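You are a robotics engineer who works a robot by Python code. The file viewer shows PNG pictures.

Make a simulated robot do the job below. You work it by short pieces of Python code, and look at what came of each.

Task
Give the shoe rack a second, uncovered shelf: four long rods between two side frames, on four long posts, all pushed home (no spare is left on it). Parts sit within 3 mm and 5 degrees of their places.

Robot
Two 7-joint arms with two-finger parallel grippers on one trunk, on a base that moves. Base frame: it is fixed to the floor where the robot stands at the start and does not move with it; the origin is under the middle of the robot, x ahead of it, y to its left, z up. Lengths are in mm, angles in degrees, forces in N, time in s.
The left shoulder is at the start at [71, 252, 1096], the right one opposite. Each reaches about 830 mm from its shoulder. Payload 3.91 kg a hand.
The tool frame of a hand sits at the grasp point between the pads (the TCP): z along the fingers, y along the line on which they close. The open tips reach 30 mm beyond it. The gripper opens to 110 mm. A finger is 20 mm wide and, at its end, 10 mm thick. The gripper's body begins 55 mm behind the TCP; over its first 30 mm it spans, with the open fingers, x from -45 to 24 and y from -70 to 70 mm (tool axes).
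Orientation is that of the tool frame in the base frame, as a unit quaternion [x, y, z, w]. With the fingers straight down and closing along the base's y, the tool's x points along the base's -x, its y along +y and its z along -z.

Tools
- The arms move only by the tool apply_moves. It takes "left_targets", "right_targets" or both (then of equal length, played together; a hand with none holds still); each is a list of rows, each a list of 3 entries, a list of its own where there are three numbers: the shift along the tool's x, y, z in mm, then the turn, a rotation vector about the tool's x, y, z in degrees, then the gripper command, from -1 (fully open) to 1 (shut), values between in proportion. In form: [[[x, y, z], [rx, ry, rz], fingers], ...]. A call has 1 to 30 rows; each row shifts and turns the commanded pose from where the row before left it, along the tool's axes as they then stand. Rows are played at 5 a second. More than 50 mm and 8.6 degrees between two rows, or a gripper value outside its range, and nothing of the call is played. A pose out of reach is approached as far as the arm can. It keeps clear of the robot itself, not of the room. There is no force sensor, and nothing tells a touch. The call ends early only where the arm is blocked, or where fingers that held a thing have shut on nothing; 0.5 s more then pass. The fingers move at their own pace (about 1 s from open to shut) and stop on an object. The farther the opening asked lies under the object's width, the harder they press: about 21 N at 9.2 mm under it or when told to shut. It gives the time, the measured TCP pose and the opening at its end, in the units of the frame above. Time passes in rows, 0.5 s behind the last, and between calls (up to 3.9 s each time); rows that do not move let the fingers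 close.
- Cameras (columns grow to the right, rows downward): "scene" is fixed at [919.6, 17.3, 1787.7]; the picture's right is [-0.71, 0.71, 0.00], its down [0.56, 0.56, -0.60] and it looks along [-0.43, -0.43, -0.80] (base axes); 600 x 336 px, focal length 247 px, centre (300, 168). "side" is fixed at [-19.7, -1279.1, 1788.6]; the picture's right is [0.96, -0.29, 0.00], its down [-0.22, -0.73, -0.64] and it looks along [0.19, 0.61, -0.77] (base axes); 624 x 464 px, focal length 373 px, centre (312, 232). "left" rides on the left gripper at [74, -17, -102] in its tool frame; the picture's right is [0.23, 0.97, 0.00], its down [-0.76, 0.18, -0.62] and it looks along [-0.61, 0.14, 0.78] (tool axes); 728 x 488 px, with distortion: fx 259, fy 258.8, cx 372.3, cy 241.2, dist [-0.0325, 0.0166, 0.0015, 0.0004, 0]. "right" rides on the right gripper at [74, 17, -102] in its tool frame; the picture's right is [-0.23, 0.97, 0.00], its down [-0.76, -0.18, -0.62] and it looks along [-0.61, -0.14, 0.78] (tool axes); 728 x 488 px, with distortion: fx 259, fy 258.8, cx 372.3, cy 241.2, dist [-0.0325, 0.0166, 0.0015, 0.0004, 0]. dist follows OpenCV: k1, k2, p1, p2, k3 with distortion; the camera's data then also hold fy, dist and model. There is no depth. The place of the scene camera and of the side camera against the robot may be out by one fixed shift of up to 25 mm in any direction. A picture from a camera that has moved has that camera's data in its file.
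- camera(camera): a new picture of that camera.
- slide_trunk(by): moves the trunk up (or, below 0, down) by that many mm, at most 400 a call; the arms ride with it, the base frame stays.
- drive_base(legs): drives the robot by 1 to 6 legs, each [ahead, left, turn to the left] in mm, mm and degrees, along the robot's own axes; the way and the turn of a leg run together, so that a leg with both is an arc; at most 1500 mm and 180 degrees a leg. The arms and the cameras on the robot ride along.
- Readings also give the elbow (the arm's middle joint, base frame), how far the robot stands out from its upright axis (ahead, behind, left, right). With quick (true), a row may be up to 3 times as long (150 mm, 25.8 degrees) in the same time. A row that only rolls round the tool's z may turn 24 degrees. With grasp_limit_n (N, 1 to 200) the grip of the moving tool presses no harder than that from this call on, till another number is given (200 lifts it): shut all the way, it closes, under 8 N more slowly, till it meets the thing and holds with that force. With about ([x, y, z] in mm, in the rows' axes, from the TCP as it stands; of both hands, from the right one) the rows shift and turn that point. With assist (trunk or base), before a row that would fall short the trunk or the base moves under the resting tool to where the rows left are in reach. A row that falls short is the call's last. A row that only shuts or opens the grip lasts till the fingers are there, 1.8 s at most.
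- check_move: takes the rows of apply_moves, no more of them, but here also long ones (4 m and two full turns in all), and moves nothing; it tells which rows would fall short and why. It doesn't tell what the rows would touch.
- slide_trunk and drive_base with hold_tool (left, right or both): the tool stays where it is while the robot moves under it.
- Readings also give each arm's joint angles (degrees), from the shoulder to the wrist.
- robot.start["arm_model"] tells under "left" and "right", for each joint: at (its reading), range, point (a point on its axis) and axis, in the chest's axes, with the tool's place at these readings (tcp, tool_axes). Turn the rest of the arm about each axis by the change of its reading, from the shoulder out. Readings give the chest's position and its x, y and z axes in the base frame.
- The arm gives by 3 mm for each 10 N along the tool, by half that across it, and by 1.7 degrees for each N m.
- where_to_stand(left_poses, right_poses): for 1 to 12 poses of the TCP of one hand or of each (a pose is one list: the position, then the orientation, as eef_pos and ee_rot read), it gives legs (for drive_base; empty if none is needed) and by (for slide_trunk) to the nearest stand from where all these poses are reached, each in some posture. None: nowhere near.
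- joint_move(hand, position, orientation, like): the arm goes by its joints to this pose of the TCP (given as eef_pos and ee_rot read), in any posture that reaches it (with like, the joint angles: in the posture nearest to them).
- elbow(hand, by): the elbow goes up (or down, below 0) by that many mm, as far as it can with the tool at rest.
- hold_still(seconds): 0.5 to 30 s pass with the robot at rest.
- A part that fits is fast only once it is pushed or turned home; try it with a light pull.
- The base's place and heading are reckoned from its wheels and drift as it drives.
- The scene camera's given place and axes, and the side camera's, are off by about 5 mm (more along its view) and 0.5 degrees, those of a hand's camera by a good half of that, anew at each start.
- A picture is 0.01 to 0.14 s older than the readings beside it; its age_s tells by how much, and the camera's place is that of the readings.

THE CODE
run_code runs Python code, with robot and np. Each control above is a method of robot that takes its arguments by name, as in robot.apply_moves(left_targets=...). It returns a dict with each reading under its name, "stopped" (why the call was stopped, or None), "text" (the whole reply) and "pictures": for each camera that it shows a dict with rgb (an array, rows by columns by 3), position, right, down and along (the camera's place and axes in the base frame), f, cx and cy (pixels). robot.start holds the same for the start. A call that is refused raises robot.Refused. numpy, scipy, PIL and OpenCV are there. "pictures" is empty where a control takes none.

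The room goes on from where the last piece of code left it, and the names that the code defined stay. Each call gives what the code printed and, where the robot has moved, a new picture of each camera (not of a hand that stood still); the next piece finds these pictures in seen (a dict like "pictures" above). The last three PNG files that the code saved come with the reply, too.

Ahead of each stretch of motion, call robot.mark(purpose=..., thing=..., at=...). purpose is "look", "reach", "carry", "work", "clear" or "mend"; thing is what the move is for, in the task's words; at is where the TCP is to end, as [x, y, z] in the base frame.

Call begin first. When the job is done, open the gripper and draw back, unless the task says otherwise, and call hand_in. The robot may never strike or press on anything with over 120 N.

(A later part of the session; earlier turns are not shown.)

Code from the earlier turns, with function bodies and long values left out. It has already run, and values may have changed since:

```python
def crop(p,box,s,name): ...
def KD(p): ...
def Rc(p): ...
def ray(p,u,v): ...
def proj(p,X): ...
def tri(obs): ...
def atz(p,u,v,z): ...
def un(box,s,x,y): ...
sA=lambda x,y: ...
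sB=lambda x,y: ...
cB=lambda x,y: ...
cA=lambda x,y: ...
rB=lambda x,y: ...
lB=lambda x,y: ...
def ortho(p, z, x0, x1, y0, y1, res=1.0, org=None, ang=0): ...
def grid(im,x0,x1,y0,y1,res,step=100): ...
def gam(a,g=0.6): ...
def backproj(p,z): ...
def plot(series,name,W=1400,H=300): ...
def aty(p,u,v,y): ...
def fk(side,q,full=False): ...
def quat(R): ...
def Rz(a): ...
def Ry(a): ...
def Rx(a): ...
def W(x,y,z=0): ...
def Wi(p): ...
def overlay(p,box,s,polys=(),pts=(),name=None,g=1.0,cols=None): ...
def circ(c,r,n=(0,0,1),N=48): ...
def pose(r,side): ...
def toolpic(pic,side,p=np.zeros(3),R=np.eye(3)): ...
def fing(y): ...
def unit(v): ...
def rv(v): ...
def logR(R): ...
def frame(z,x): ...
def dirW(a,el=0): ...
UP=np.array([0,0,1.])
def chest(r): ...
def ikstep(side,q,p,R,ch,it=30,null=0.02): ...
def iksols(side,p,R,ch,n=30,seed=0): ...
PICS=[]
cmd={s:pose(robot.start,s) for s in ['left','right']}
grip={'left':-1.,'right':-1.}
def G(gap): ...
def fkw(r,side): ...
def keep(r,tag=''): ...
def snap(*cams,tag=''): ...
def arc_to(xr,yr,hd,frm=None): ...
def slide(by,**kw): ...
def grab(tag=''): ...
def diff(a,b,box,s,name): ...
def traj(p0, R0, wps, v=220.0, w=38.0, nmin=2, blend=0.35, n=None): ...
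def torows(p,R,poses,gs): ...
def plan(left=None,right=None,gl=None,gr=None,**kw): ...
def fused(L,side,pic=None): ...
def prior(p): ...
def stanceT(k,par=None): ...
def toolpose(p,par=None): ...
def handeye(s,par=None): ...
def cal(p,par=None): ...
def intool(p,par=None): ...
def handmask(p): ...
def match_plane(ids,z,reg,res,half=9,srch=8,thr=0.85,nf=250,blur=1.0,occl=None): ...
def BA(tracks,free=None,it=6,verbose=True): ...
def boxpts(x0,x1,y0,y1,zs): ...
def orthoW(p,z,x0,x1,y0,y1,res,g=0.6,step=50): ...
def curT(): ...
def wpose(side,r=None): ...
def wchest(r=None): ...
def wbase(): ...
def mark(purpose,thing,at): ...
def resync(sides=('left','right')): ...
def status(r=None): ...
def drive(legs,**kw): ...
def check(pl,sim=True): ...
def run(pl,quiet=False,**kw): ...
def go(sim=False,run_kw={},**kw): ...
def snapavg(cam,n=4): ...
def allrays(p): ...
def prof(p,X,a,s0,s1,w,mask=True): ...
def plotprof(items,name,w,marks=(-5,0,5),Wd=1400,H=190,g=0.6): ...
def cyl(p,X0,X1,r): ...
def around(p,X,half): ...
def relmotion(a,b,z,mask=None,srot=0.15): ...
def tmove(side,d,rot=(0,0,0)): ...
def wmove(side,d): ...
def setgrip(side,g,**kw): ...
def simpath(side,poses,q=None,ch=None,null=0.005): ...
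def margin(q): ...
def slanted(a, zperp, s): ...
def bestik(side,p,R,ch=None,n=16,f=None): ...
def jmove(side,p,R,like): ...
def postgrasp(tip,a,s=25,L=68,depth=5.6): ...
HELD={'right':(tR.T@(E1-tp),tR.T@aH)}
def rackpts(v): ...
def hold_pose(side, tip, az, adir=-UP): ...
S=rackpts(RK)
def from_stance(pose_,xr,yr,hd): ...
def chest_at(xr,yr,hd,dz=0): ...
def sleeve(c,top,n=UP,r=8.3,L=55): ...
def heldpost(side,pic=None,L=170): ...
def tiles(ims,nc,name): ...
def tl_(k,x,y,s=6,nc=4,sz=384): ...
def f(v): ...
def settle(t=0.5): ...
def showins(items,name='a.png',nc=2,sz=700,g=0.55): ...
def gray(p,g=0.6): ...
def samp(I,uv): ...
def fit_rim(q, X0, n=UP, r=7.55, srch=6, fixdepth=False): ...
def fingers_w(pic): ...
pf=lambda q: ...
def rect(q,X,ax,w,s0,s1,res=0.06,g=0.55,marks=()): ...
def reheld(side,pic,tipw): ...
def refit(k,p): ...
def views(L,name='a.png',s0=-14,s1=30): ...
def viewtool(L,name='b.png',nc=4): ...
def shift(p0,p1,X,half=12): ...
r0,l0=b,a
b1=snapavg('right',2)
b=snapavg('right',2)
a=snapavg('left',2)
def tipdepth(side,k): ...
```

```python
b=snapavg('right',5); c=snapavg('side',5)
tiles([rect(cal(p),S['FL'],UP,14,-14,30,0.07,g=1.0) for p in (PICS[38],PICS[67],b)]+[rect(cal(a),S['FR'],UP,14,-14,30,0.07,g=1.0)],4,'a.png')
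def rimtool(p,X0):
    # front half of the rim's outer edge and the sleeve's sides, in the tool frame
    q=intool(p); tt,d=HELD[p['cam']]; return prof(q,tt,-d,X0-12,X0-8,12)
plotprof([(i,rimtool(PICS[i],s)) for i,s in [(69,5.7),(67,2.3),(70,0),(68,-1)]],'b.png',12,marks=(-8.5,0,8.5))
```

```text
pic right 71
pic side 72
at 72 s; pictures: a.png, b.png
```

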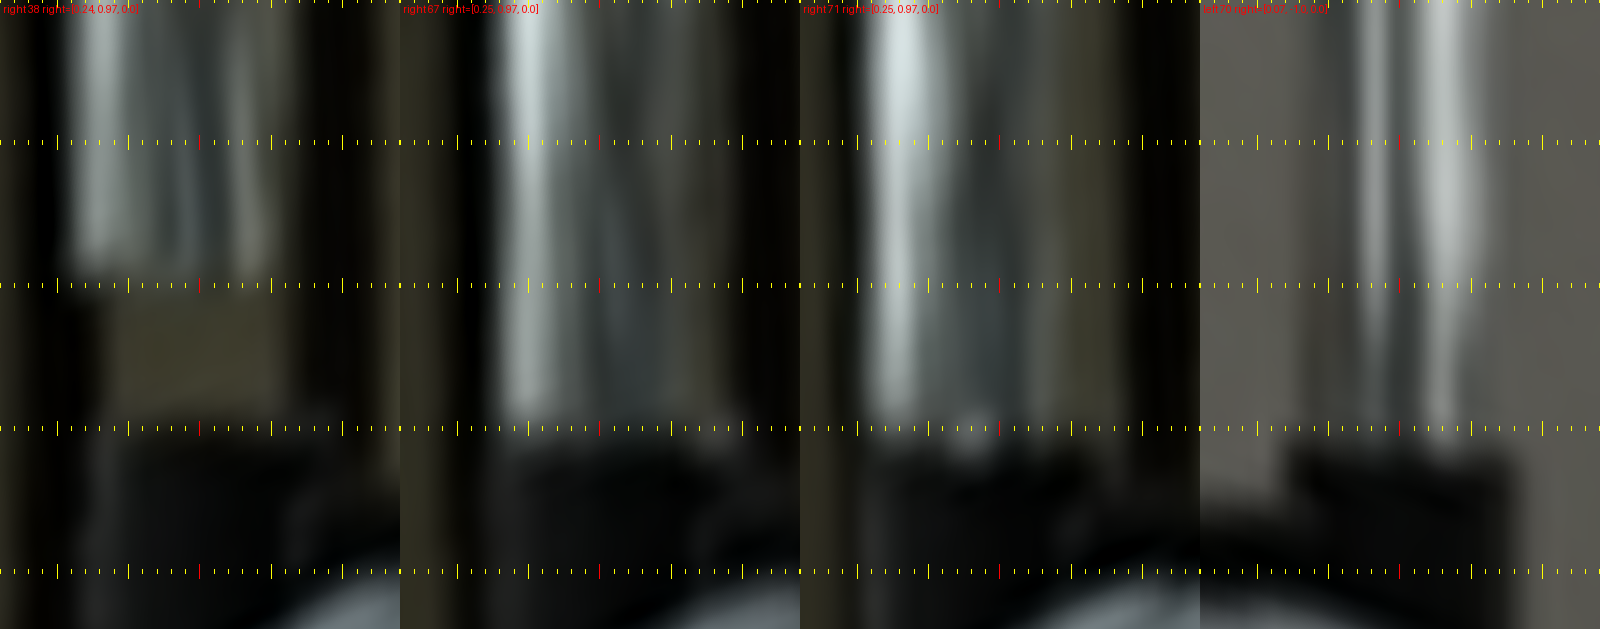

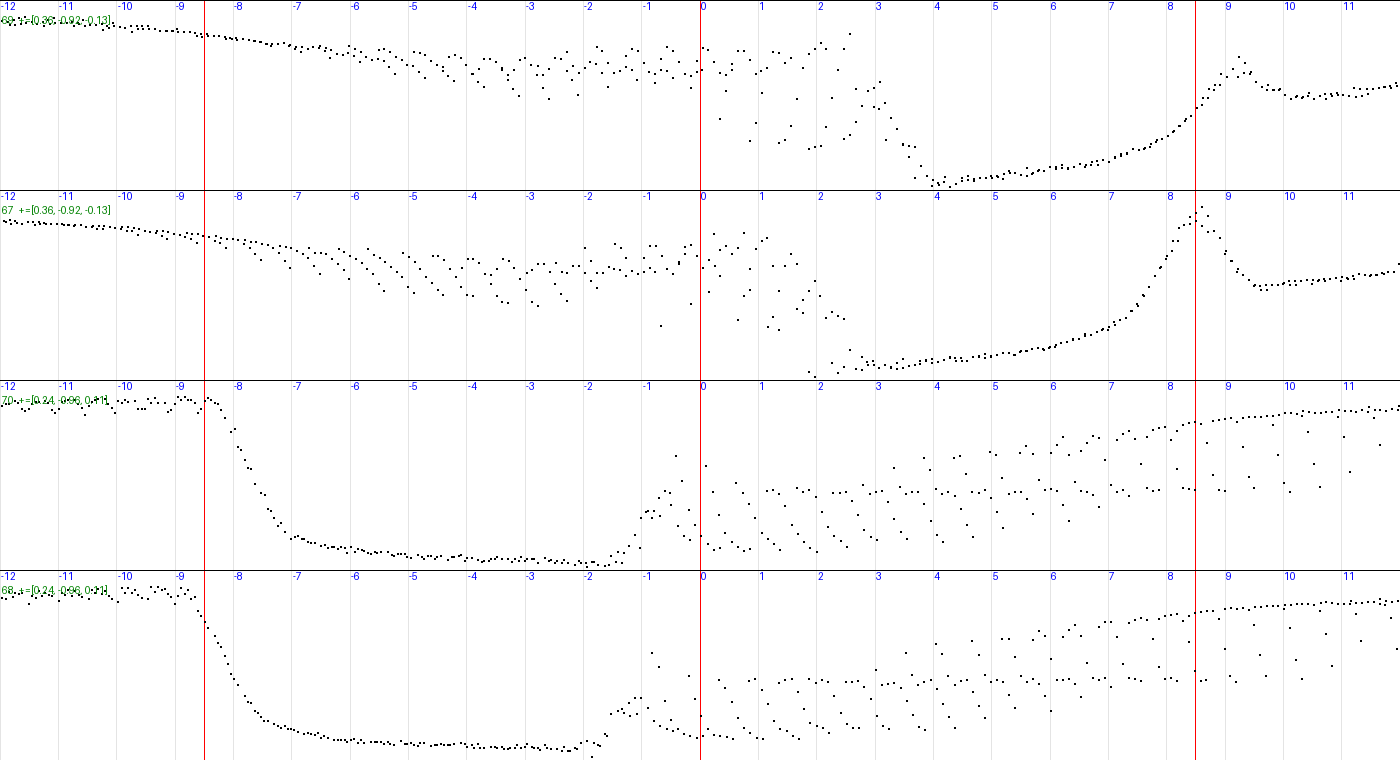

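```python
mark('mend','long post',cmd['left'][0])
l0=a
go(left=[wmove('left',W(0,0,5)),wmove('left',W(0.25,1.1,6))],n=3,run_kw=dict(quiet=True))
settle(1.0); a1=snapavg('left',2); b1=snapavg('right',3)
viewtool([PICS[68],l0,a1])
tiles([rect(cal(p),S['FL'],UP,14,-14,30,0.07,g=0.8) for p in (PICS[67],b,b1)],4,'a.png')
```

```text
check: 3 rows; every row is in reach
pic left 73
pic right 74
at 74 s; pictures: scene, side, b.png, a.png
```

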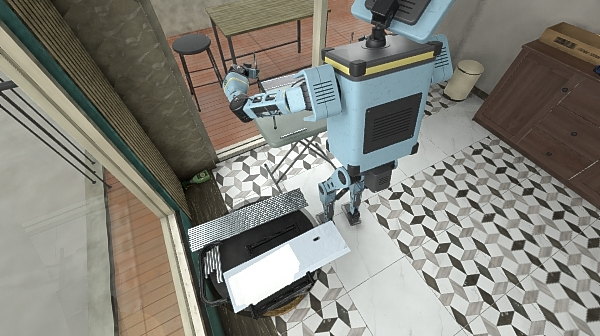

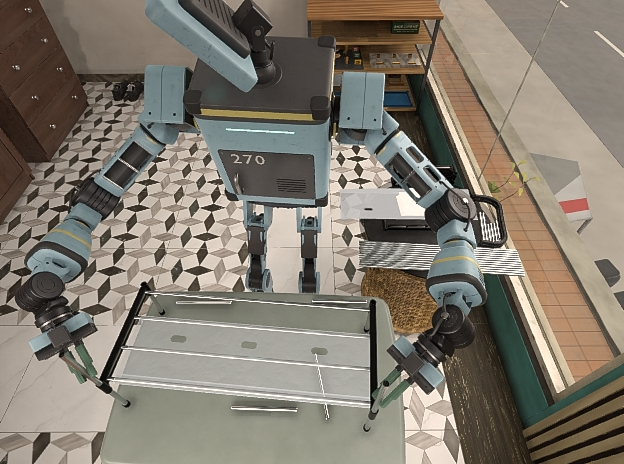

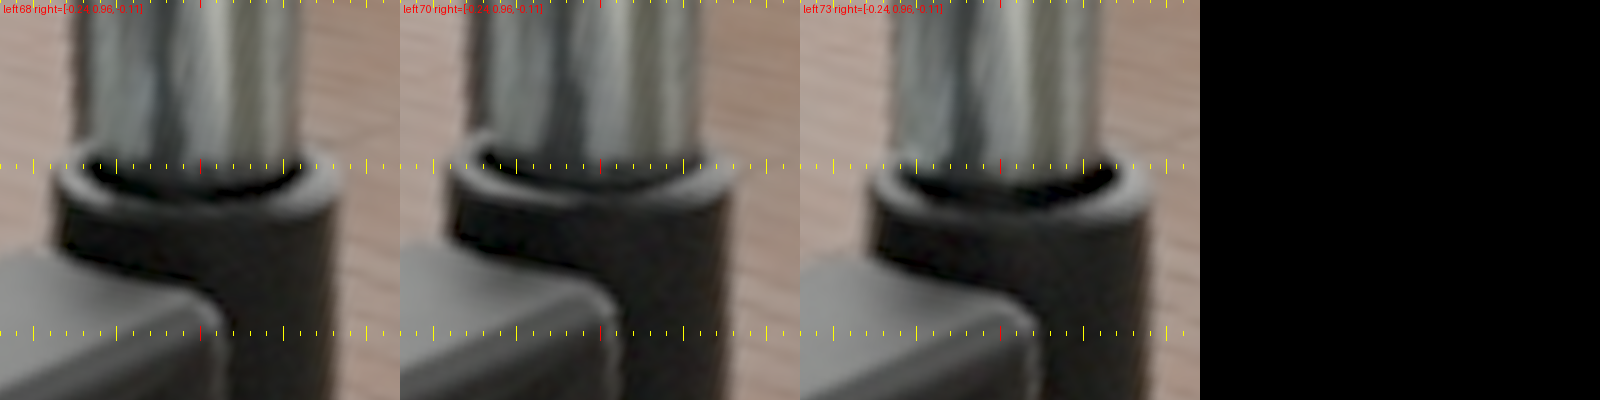

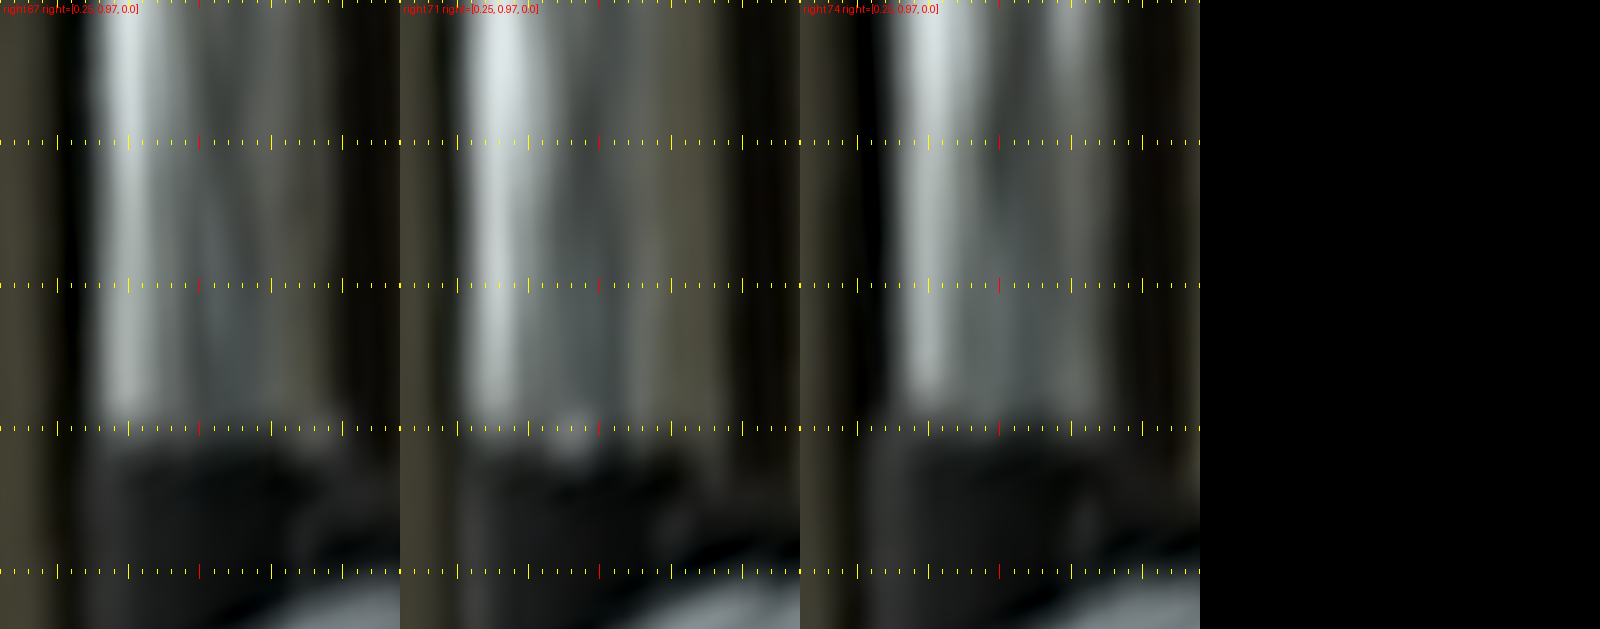

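```python
mark('work','long post',cmd['left'][0]-25*UP)
go(left=[wmove('left',W(0.1,-0.2,-5))],n=4)
a=snapavg('left',2); b=snapavg('right',2)
viewtool([a1,a,b])
```

```text
check: 4 rows; every row is in reach
t 74.9 stopped: None | base [ 219.2 -325.8] -95.0 chest [ 216.3 -336.4 1233.8] trunk [-481.0, 33.0]
  left room [  494.8 -1001.    993.5] off cmd [-0.4 -2.2  4.8] [-0.34, 0.35, -0.24] gap 11.4 q [ 66  49 -49  68 -62  43 117] elbow [ 684. -592. 1092.]
  right room [-156.4 -951.3  990.4] off cmd [-0.2 -0.5  0. ] [0.08, -0.23, -0.12] gap 11.4 q [ 59  42 -33  72  90 -49 -45] elbow [-262. -516. 1057.]
pic left 75
pic right 76
at 75 s; pictures: scene, side, b.png
```

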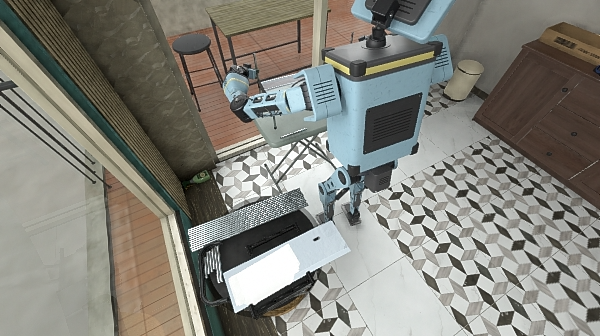

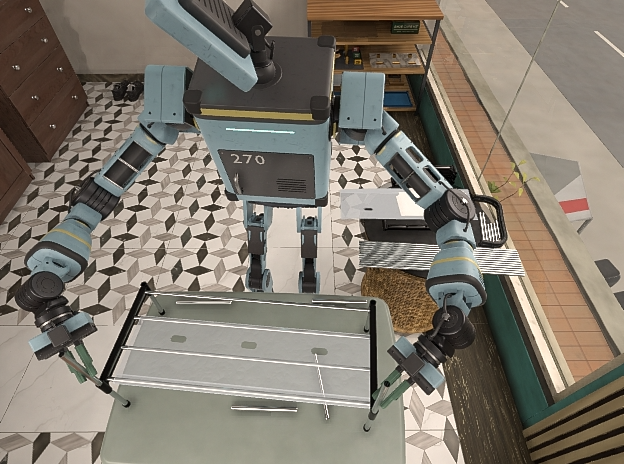

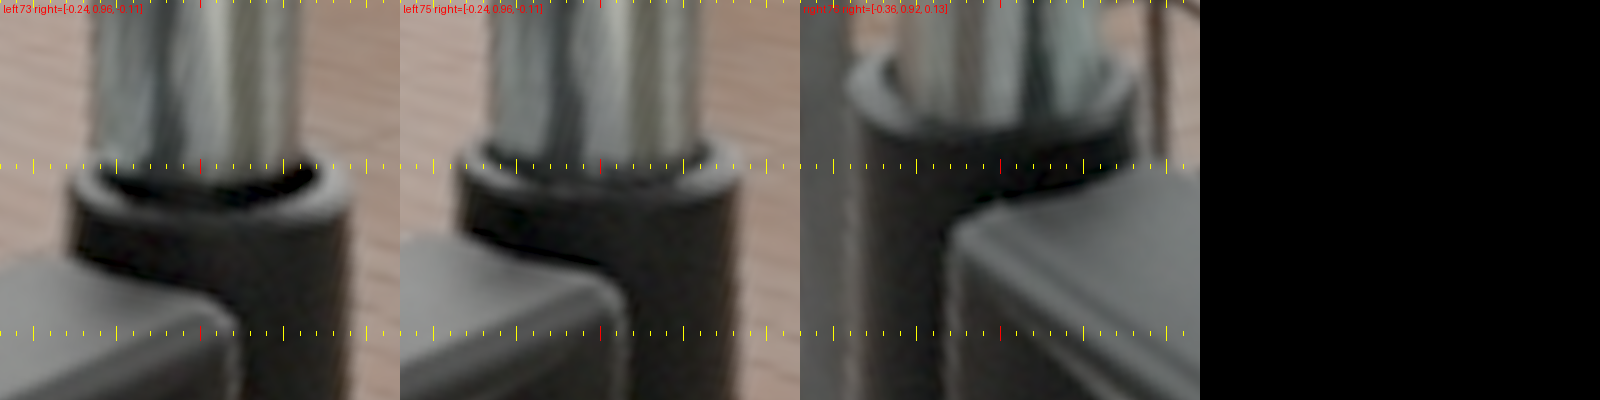

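```python
settle(0.5); status(); a=snapavg('left',4); b=snapavg('right',4); c=snapavg('side',4)
tiles([rect(intool(p),HELD[p['cam']][0],-HELD[p['cam']][1],11,-8,6,0.03,g=0.5) for p in [PICS[37],PICS[70],a,PICS[38],PICS[62],PICS[67]]][0:6],2,'b.png')
tiles([rect(cal(p),S['FL'],UP,14,-14,30,0.07,g=0.8) for p in (PICS[71],b1,b)],4,'a.png')
```

```text
t 75.5 stopped: None | base [ 219.2 -325.9] -95.0 chest [ 216.4 -336.5 1233.7] trunk [-481.0, 33.0]
  left room [  495.  -1001.    993.3] off cmd [-0.3 -2.2  4.6] [-0.44, 0.45, -0.2] gap 11.4 q [ 66  49 -49  68 -62  43 117] elbow [ 683. -594. 1093.]
  right room [-155.8 -951.2  990.1] off cmd [ 0.4 -0.4 -0.3] [0.07, -0.23, -0.08] gap 11.4 q [ 59  42 -33  72  90 -49 -45] elbow [-262. -516. 1057.]
pic left 77
pic right 78
pic side 79
at 76 s; pictures: scene, side, b.png, a.png
```

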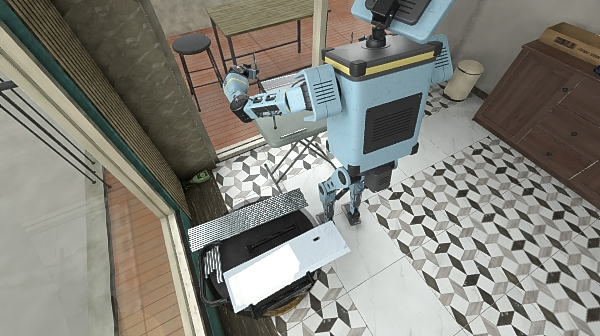

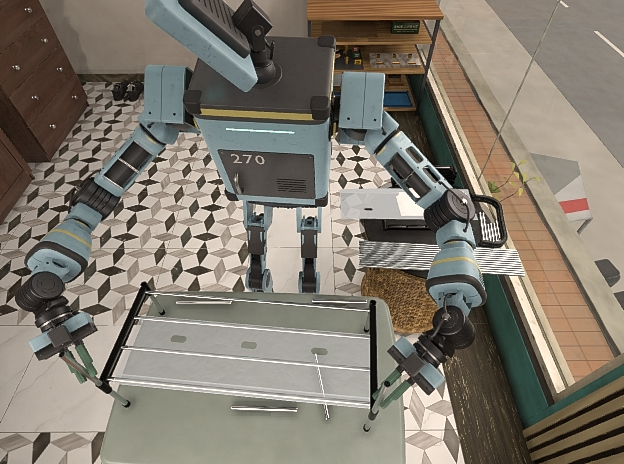

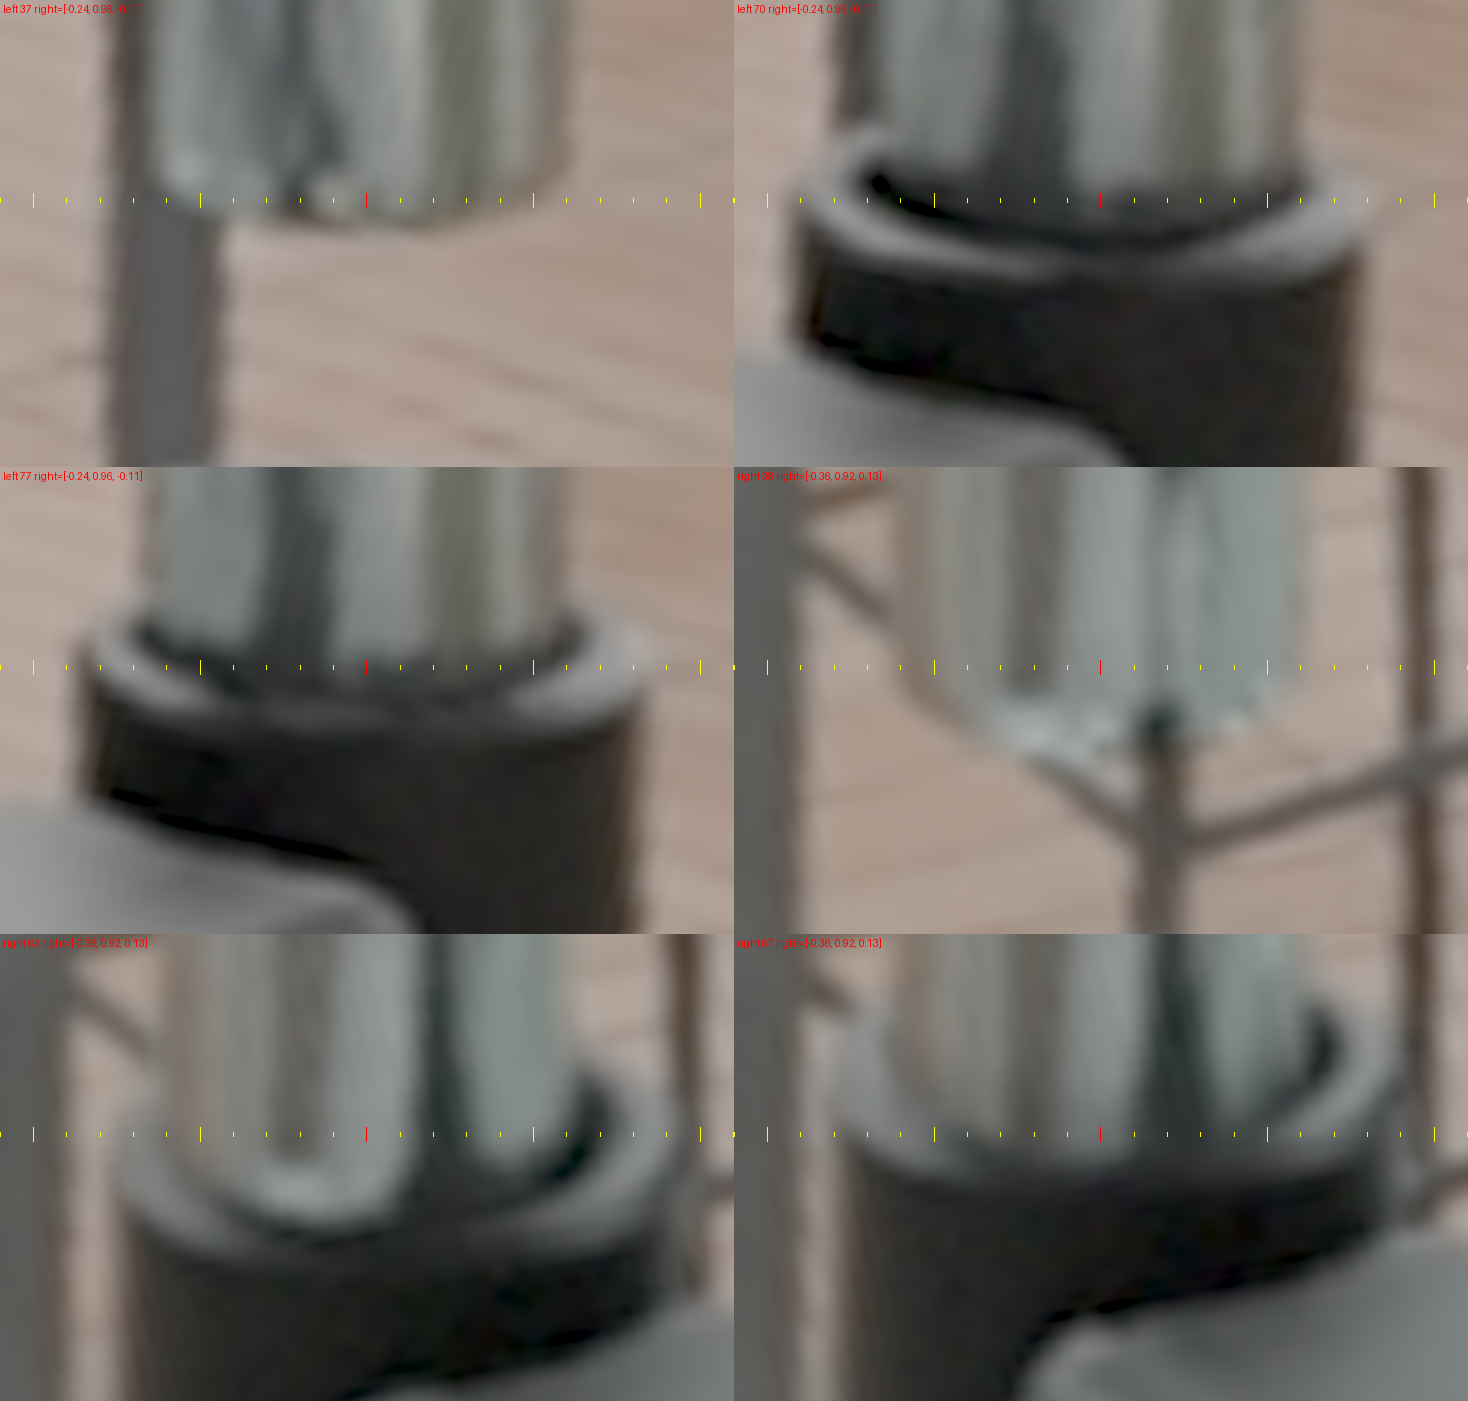

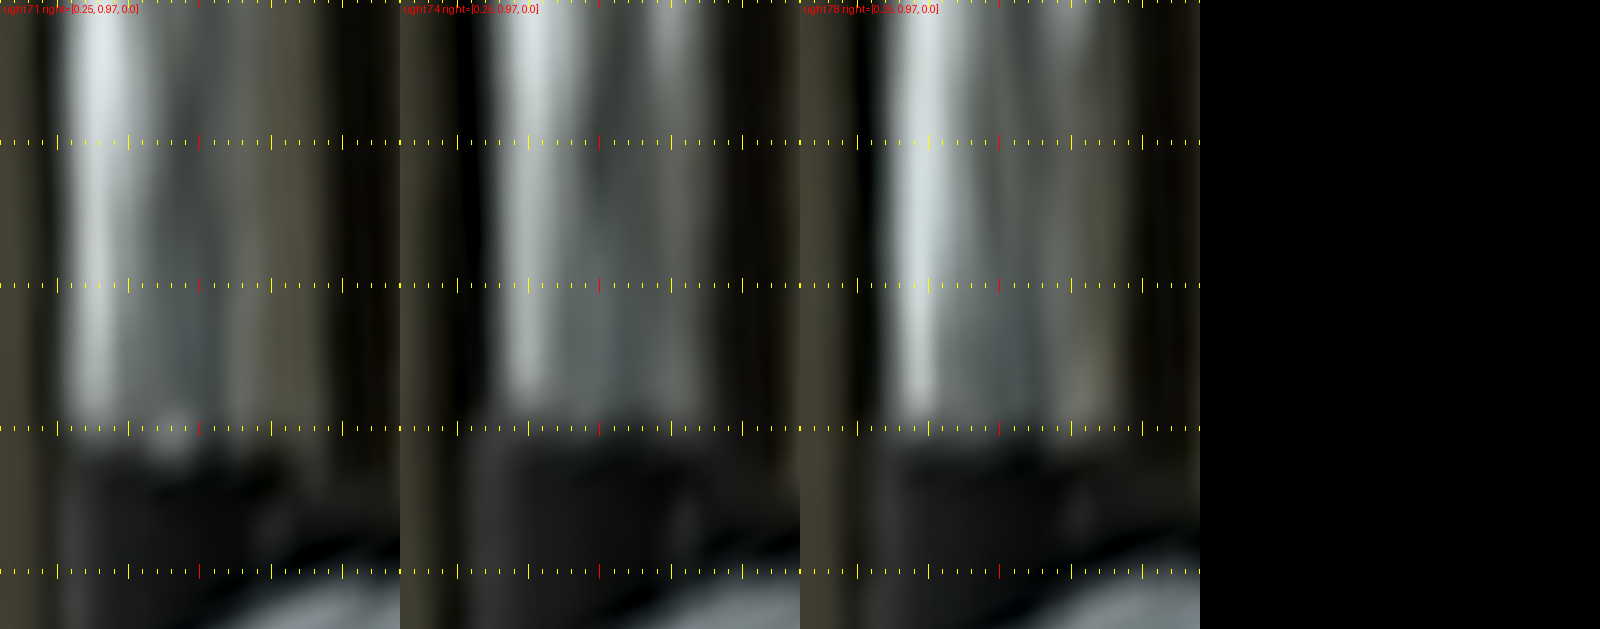

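```python
def seq(sides,offs,**kw):
    # offs: per side, list of world offsets (and optional world rotation vector about a pivot)
    pl={}
    for s in sides:
        p,R=cmd[s]; ps=[(p+np.array(o,float),R) for o in (offs[s] if isinstance(offs,dict) else offs)]; pl[s]=(ps,torows(p,R,ps,[grip[s]]*len(ps)))
    return run(pl,**kw)
def wig(r,dz0,dz1,n=8,a0=0): return [r*dirW(a0+360*k/n)+(dz0+(dz1-dz0)*k/n)*UP for k in range(n)]+[dz1*UP]
seq(['left'],[2.5*UP]+wig(2.0,2.5,1.5,8,-135)+[0*UP])
a=snapavg('left',2); b=snapavg('right',2)
viewtool([PICS[77],a,b])
```

```text
t 78.2 stopped: None | base [ 219.2 -325.9] -95.0 chest [ 216.2 -336.4 1233.7] trunk [-481.0, 33.0]
  left room [  495.2 -1000.6   992.7] off cmd [-0.1 -1.8  4. ] [-0.49, 0.41, -0.08] gap 11.4 q [ 65  49 -49  68 -62  42 116] elbow [ 686. -588. 1093.]
  right room [-156.  -951.2  990.4] off cmd [ 0.2 -0.4  0. ] [0.01, -0.3, -0.08] gap 11.4 q [ 59  42 -33  72  90 -49 -45] elbow [-262. -516. 1057.]
pic left 80
pic right 81
at 78 s; pictures: scene, side, b.png
```

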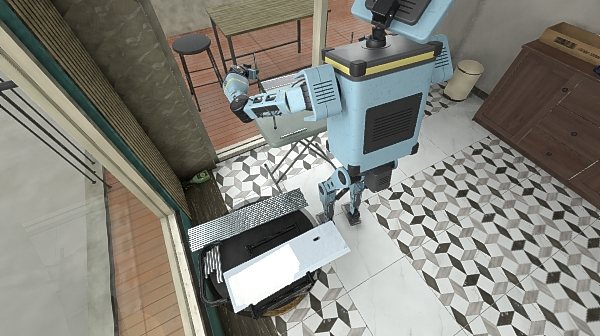

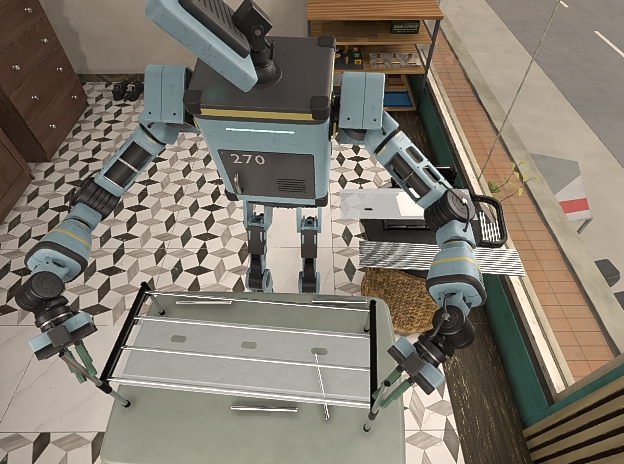

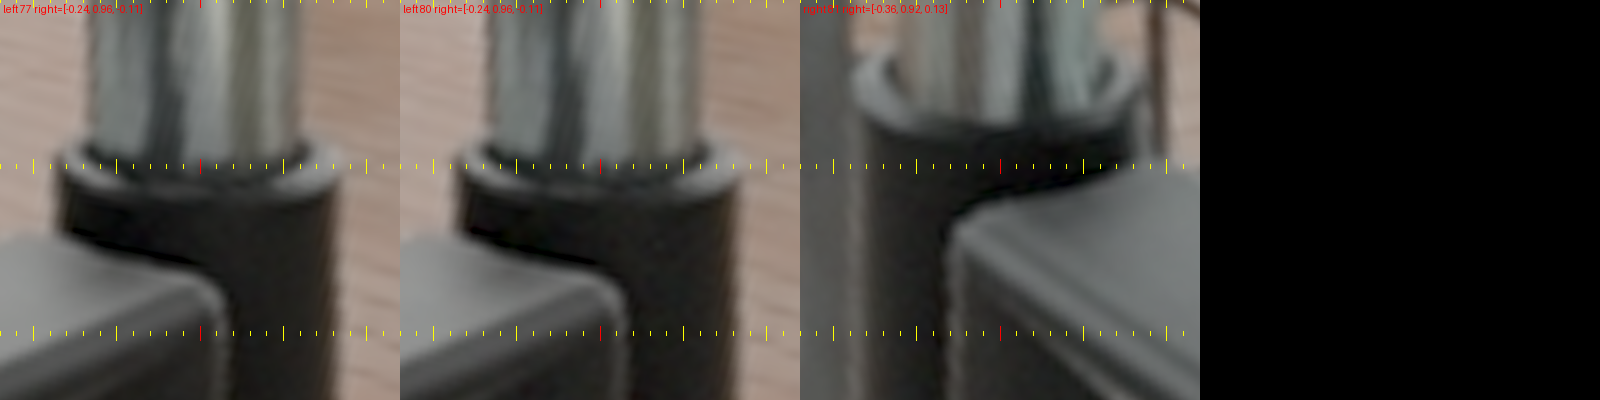

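```python
def about(pose_,piv,rot,d=(0,0,0)):
    p,R=pose_; Q=rv(rot); return (piv+Q@(p-piv)+np.array(d,float),Q@R)
def play(poses,**kw):
    pl={s:(ps,torows(*cmd[s],ps,[grip[s]]*len(ps))) for s,ps in poses.items()}; return run(pl,**kw)
base=cmd['left']; tip=base[0]+base[1]@HELD['left'][0]; u=dirW(-135); ax=np.cross(UP,u)
play({'left':[about(base,tip,ax*t,u*du+dz*UP) for t,du,dz in [(2,0,2),(4,0.7,2.3),(5,1.5,2.3),(5,2.5,2.3),(5,3.5,2.0),(5,3.5,1)]]})
a=snapavg('left',2); b=snapavg('right',2)
viewtool([PICS[80],a,b])
```

```text
t 79.7 stopped: None | base [ 219.2 -325.9] -95.0 chest [ 216.4 -336.6 1233.7] trunk [-481.0, 33.0]
  left room [  487.5 -1008.    996.8] off cmd [-0.6 -2.1  5.2] [-0.39, 0.08, -0.02] gap 11.4 q [ 71  48 -54  67 -67  44 124] elbow [ 682. -609. 1107.]
  right room [-157.1 -951.3  990.5] off cmd [-0.9 -0.5  0.1] [0.1, -0.13, -0.13] gap 11.4 q [ 59  42 -33  72  90 -49 -45] elbow [-262. -516. 1057.]
pic left 82
pic right 83
at 80 s; pictures: scene, left, side, b.png
```

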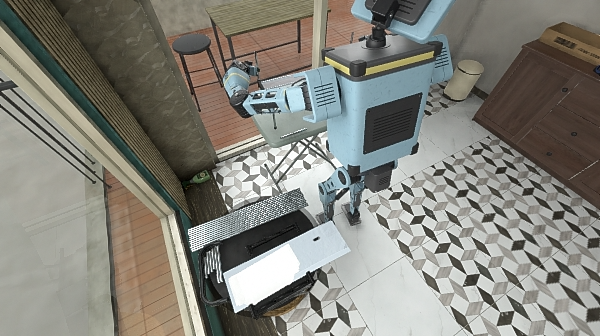

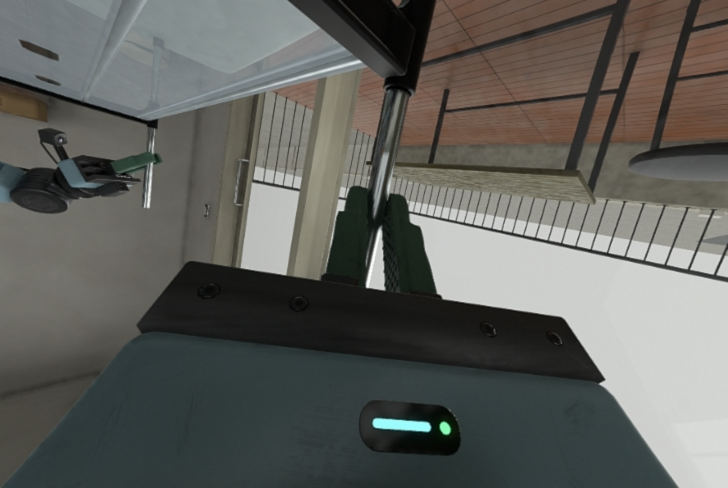

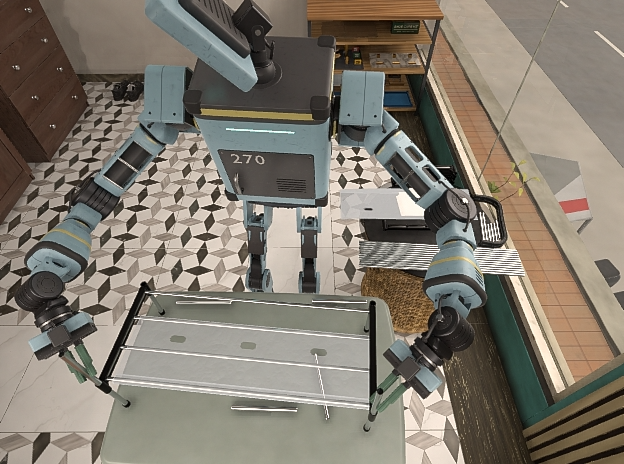

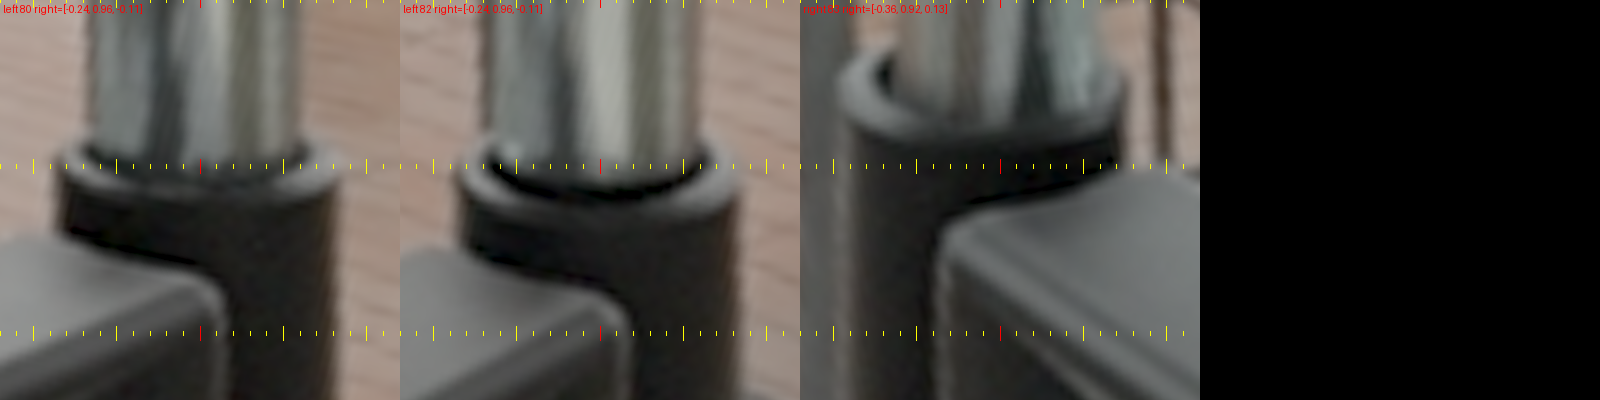

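```python
mark('mend','long post',cmd['left'][0])
play({'left':[about(base,tip,ax*t,u*du+dz*UP) for t,du,dz in [(4,3.5,5.5),(2,2.5,7),(0,1.0,6.3)]]},quiet=True)
settle(1.0); status(); a=snapavg('left',3); b=snapavg('right',4)
viewtool([PICS[73],a,b])
tiles([rect(cal(p),S['FL'],UP,14,-14,30,0.07,g=0.8) for p in (PICS[71],PICS[74],PICS[78],b)],4,'a.png')
```

```text
t 82.3 stopped: None | base [ 219.2 -325.9] -95.0 chest [ 218.1 -337.  1233.5] trunk [-481.0, 33.0]
  left room [  495.2 -1001.2   995.3] off cmd [ 0.7 -1.7  0.3] [0.14, -0.17, 0.07] gap 11.4 q [ 66  49 -50  68 -63  42 119] elbow [ 688. -594. 1098.]
  right room [-155.6 -951.2  989.6] off cmd [ 0.6 -0.4 -0.7] [0.11, -0.2, -0.08] gap 11.4 q [ 59  42 -33  72  90 -49 -45] elbow [-262. -516. 1057.]
pic left 84
pic right 85
at 82 s; pictures: scene, left, side, b.png, a.png
```

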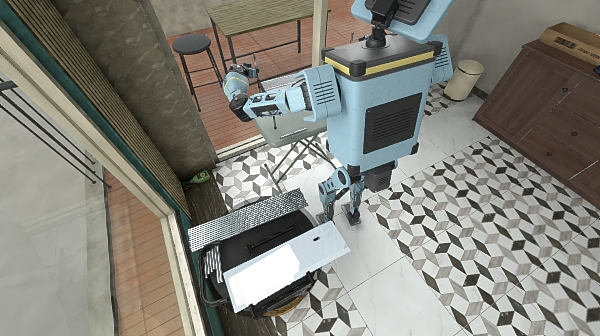

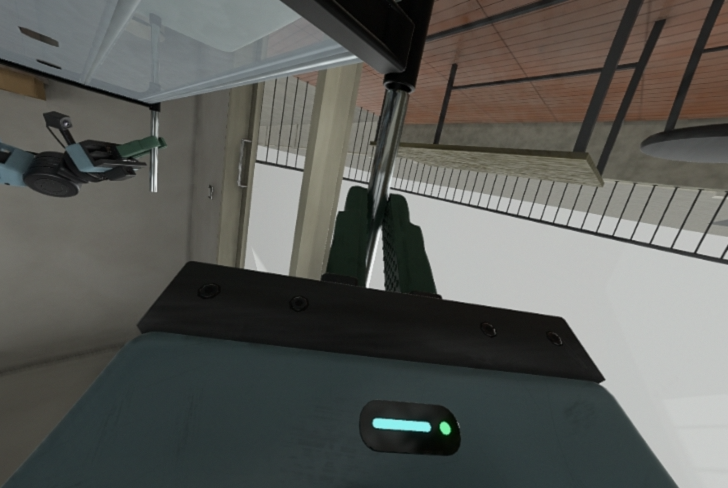

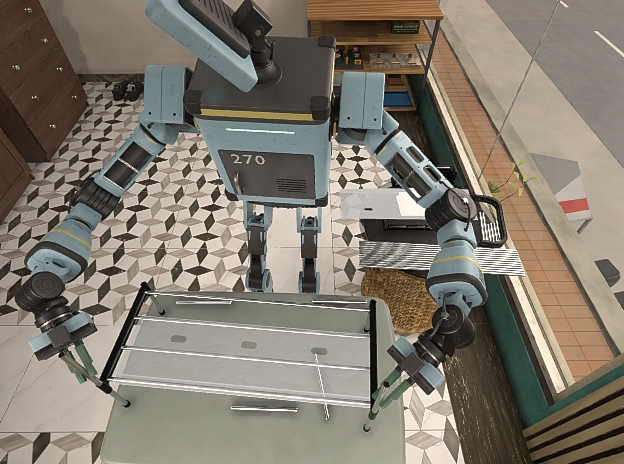

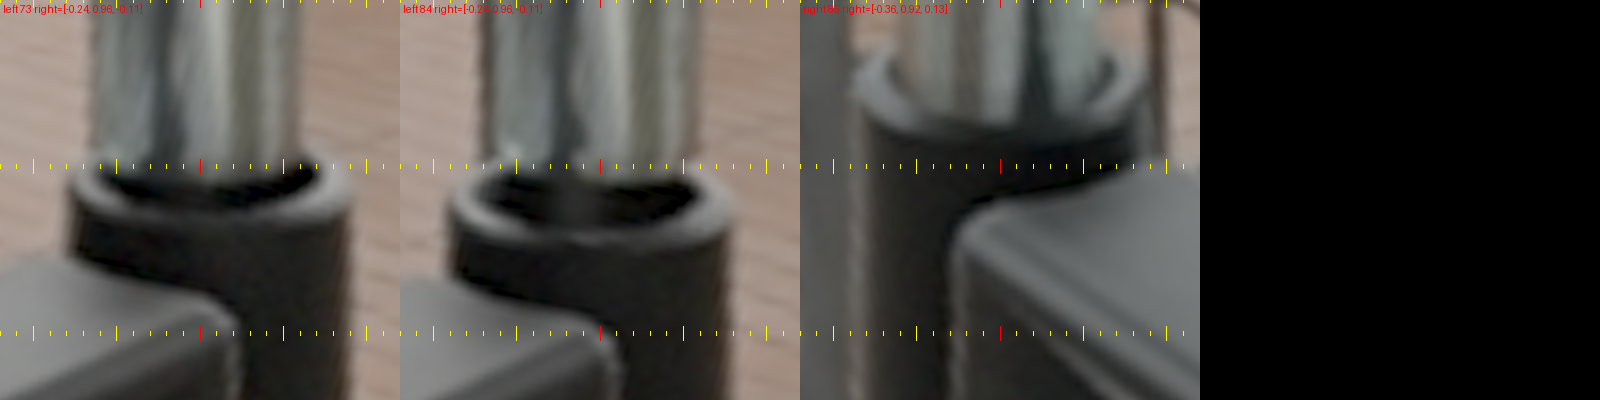

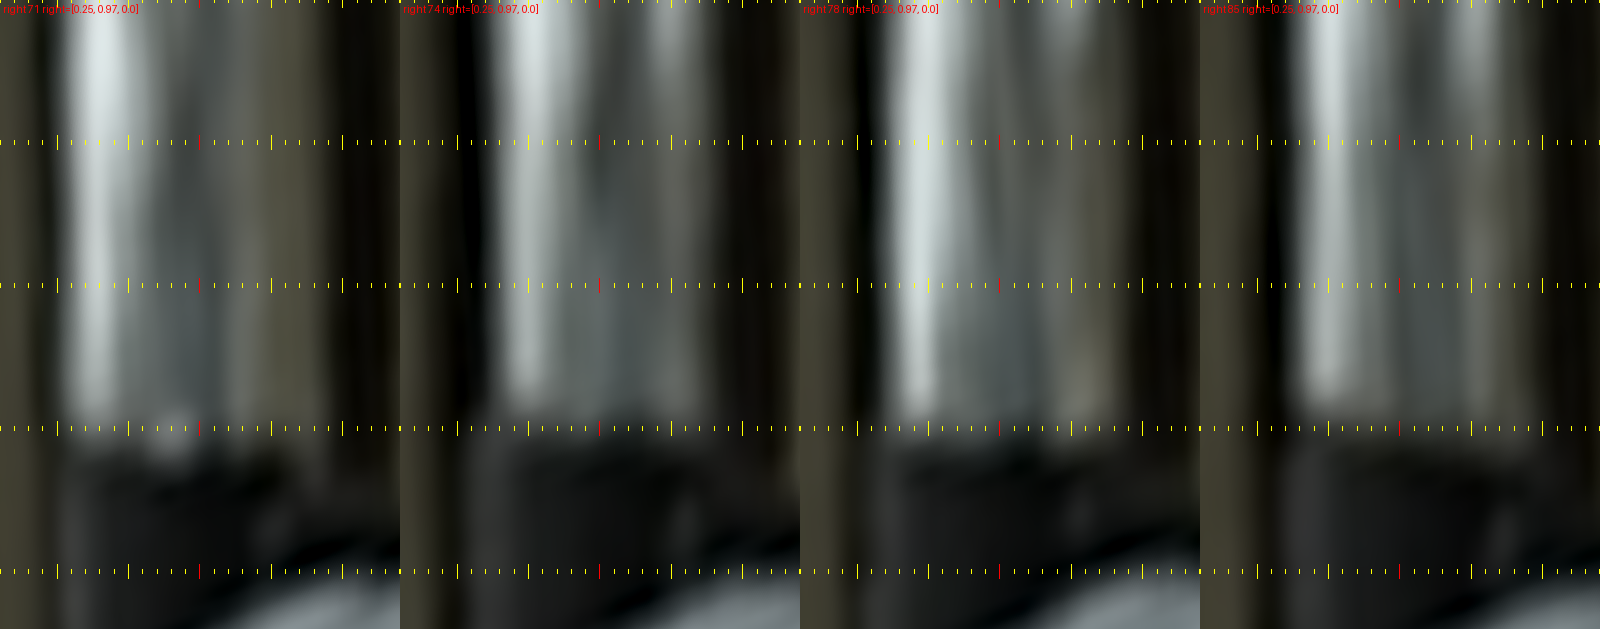

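```python
mark('work','long post',cmd['left'][0]-25*UP)
seq(['left'],[W(1.1,2.2,0)],quiet=True); settle(1.0); a1=snapavg('left',2); b1=snapavg('right',4)
go(left=[wmove('left',W(0,0,-5.5))],n=4)
settle(); status(); a=snapavg('left',2); b=snapavg('right',4)
viewtool([a1,a,b])
tiles([rect(cal(p),S['FL'],UP,14,-14,30,0.07,g=0.8) for p in (PICS[78],b1,b)],4,'a.png')
```

```text
pic left 86
pic right 87
check: 4 rows; every row is in reach
t 85.1 stopped: None | base [ 219.2 -325.8] -95.0 chest [ 217.2 -337.  1232.4] trunk [-481.0, 33.0]
  left room [ 495.1 -998.9  992.5] off cmd [-0.6 -1.5  2.9] [-0.27, 0.28, 0.05] gap 11.4 q [ 65  50 -50  69 -62  42 118] elbow [ 688. -592. 1092.]
  right room [-156.3 -951.1  989.8] off cmd [-0.  -0.3 -0.6] [0.07, -0.21, -0.09] gap 11.4 q [ 59  42 -33  72  90 -49 -45] elbow [-262. -516. 1057.]
t 85.6 stopped: None | base [ 219.2 -325.9] -95.0 chest [ 217.3 -337.1 1232.3] trunk [-481.0, 33.0]
  left room [ 495.  -999.   992.4] off cmd [-0.7 -1.7  2.8] [-0.26, 0.28, 0.06] gap 11.4 q [ 65  50 -50  69 -62  42 118] elbow [ 688. -592. 1092.]
  right room [-156.  -951.1  989.8] off cmd [ 0.3 -0.3 -0.5] [0.07, -0.23, -0.08] gap 11.4 q [ 59  42 -33  72  90 -49 -45] elbow [-262. -516. 1057.]
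pic left 88
pic right 89
at 86 s; pictures: scene, side, b.png, a.png
```

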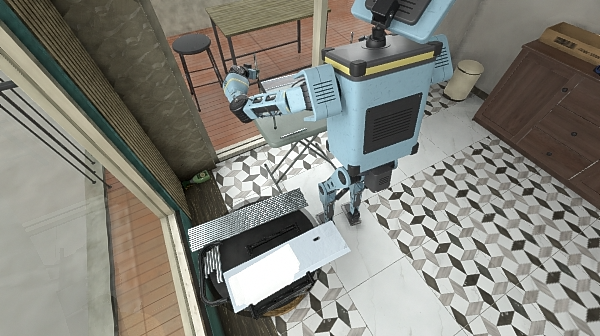

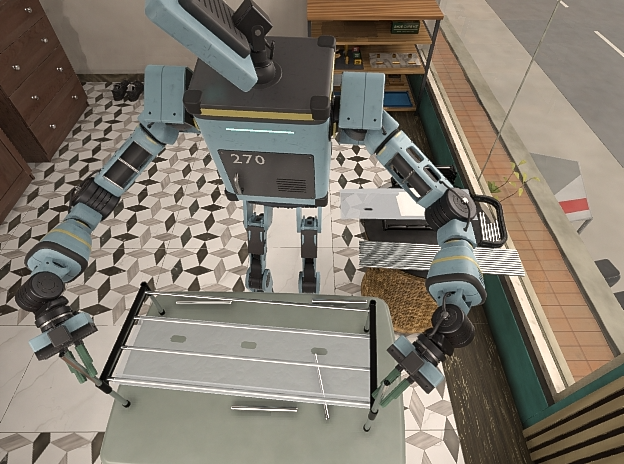

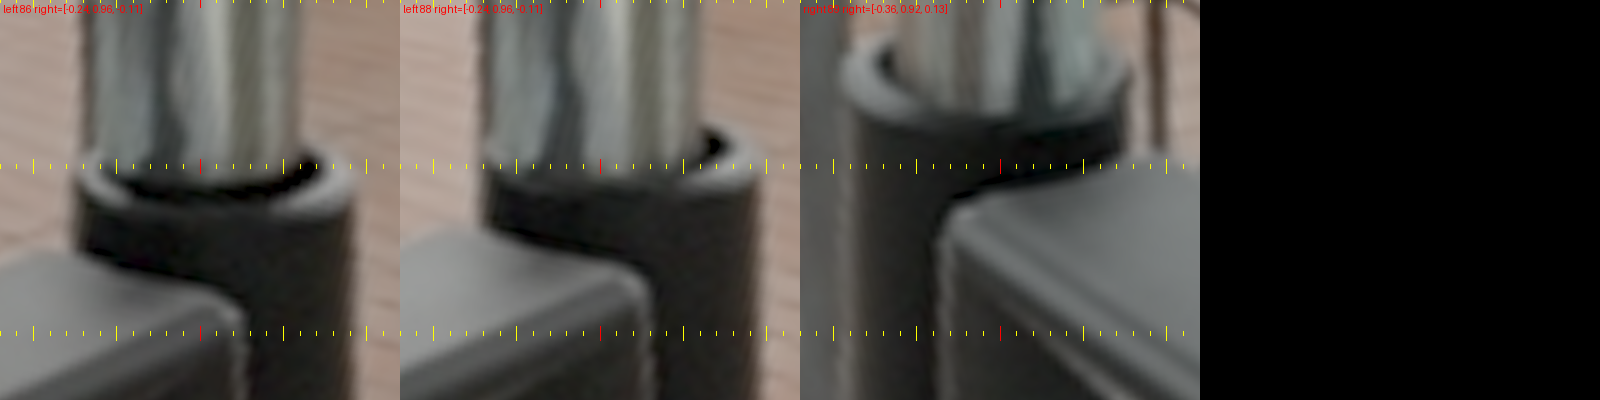

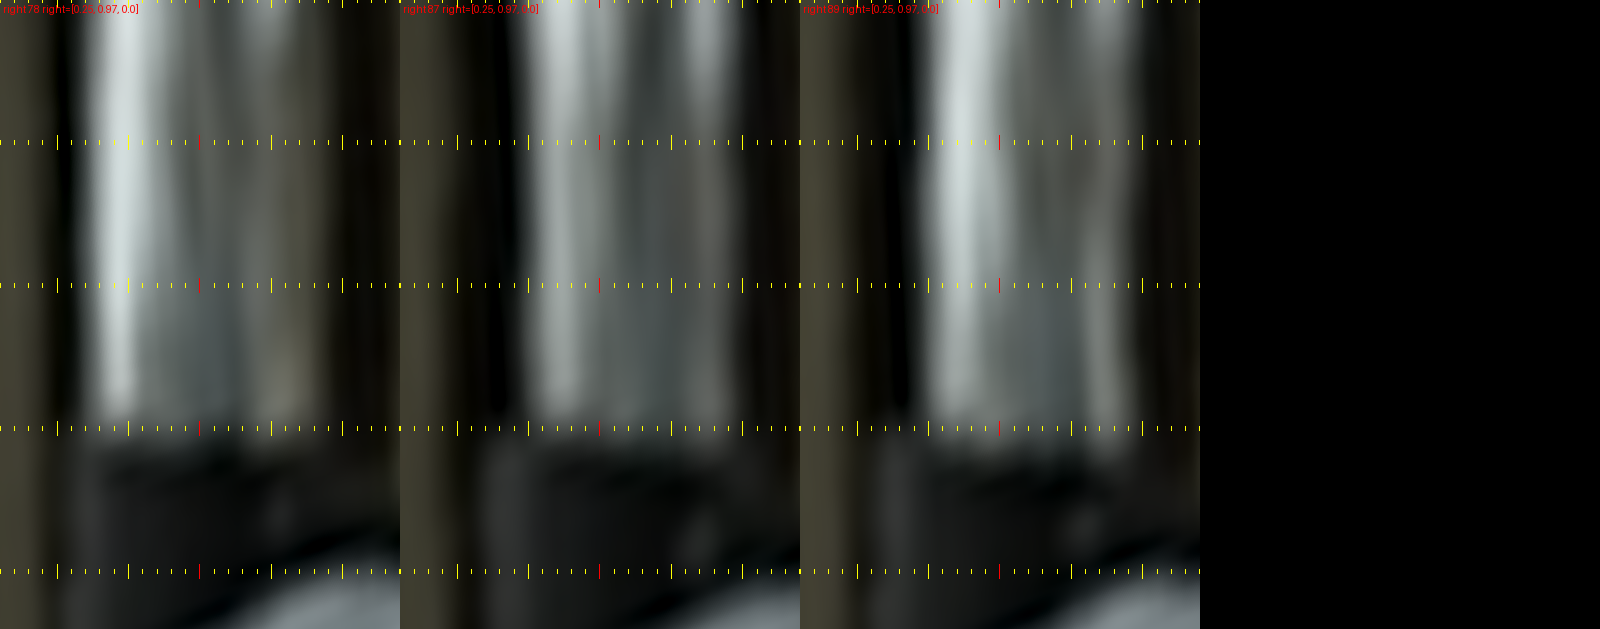

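```python
d=0.95*dirW(-45)+0.6*dirW(-135)
seq(['left'],[4*UP,d+5.5*UP,d+4.5*UP,d+3.3*UP,d+2*UP,d+0*UP],quiet=True)
settle(); status(); a=snapavg('left',2); b=snapavg('right',4)
viewtool([a,b])
```

```text
t 87.5 stopped: None | base [ 219.2 -325.9] -95.0 chest [ 217.7 -335.9 1231.7] trunk [-481.0, 33.0]
  left room [ 496.5 -999.5  988.9] off cmd [ 0.5 -1.1 -0.7] [0.02, -0.02, -0.01] gap 11.4 q [ 66  49 -50  68 -62  42 117] elbow [ 686. -588. 1093.]
  right room [-156.2 -950.7  989.7] off cmd [ 0.1  0.1 -0.7] [0.11, -0.2, -0.08] gap 11.4 q [ 59  42 -33  72  90 -49 -45] elbow [-262. -516. 1057.]
pic left 90
pic right 91
at 88 s; pictures: scene, left, side, b.png
```

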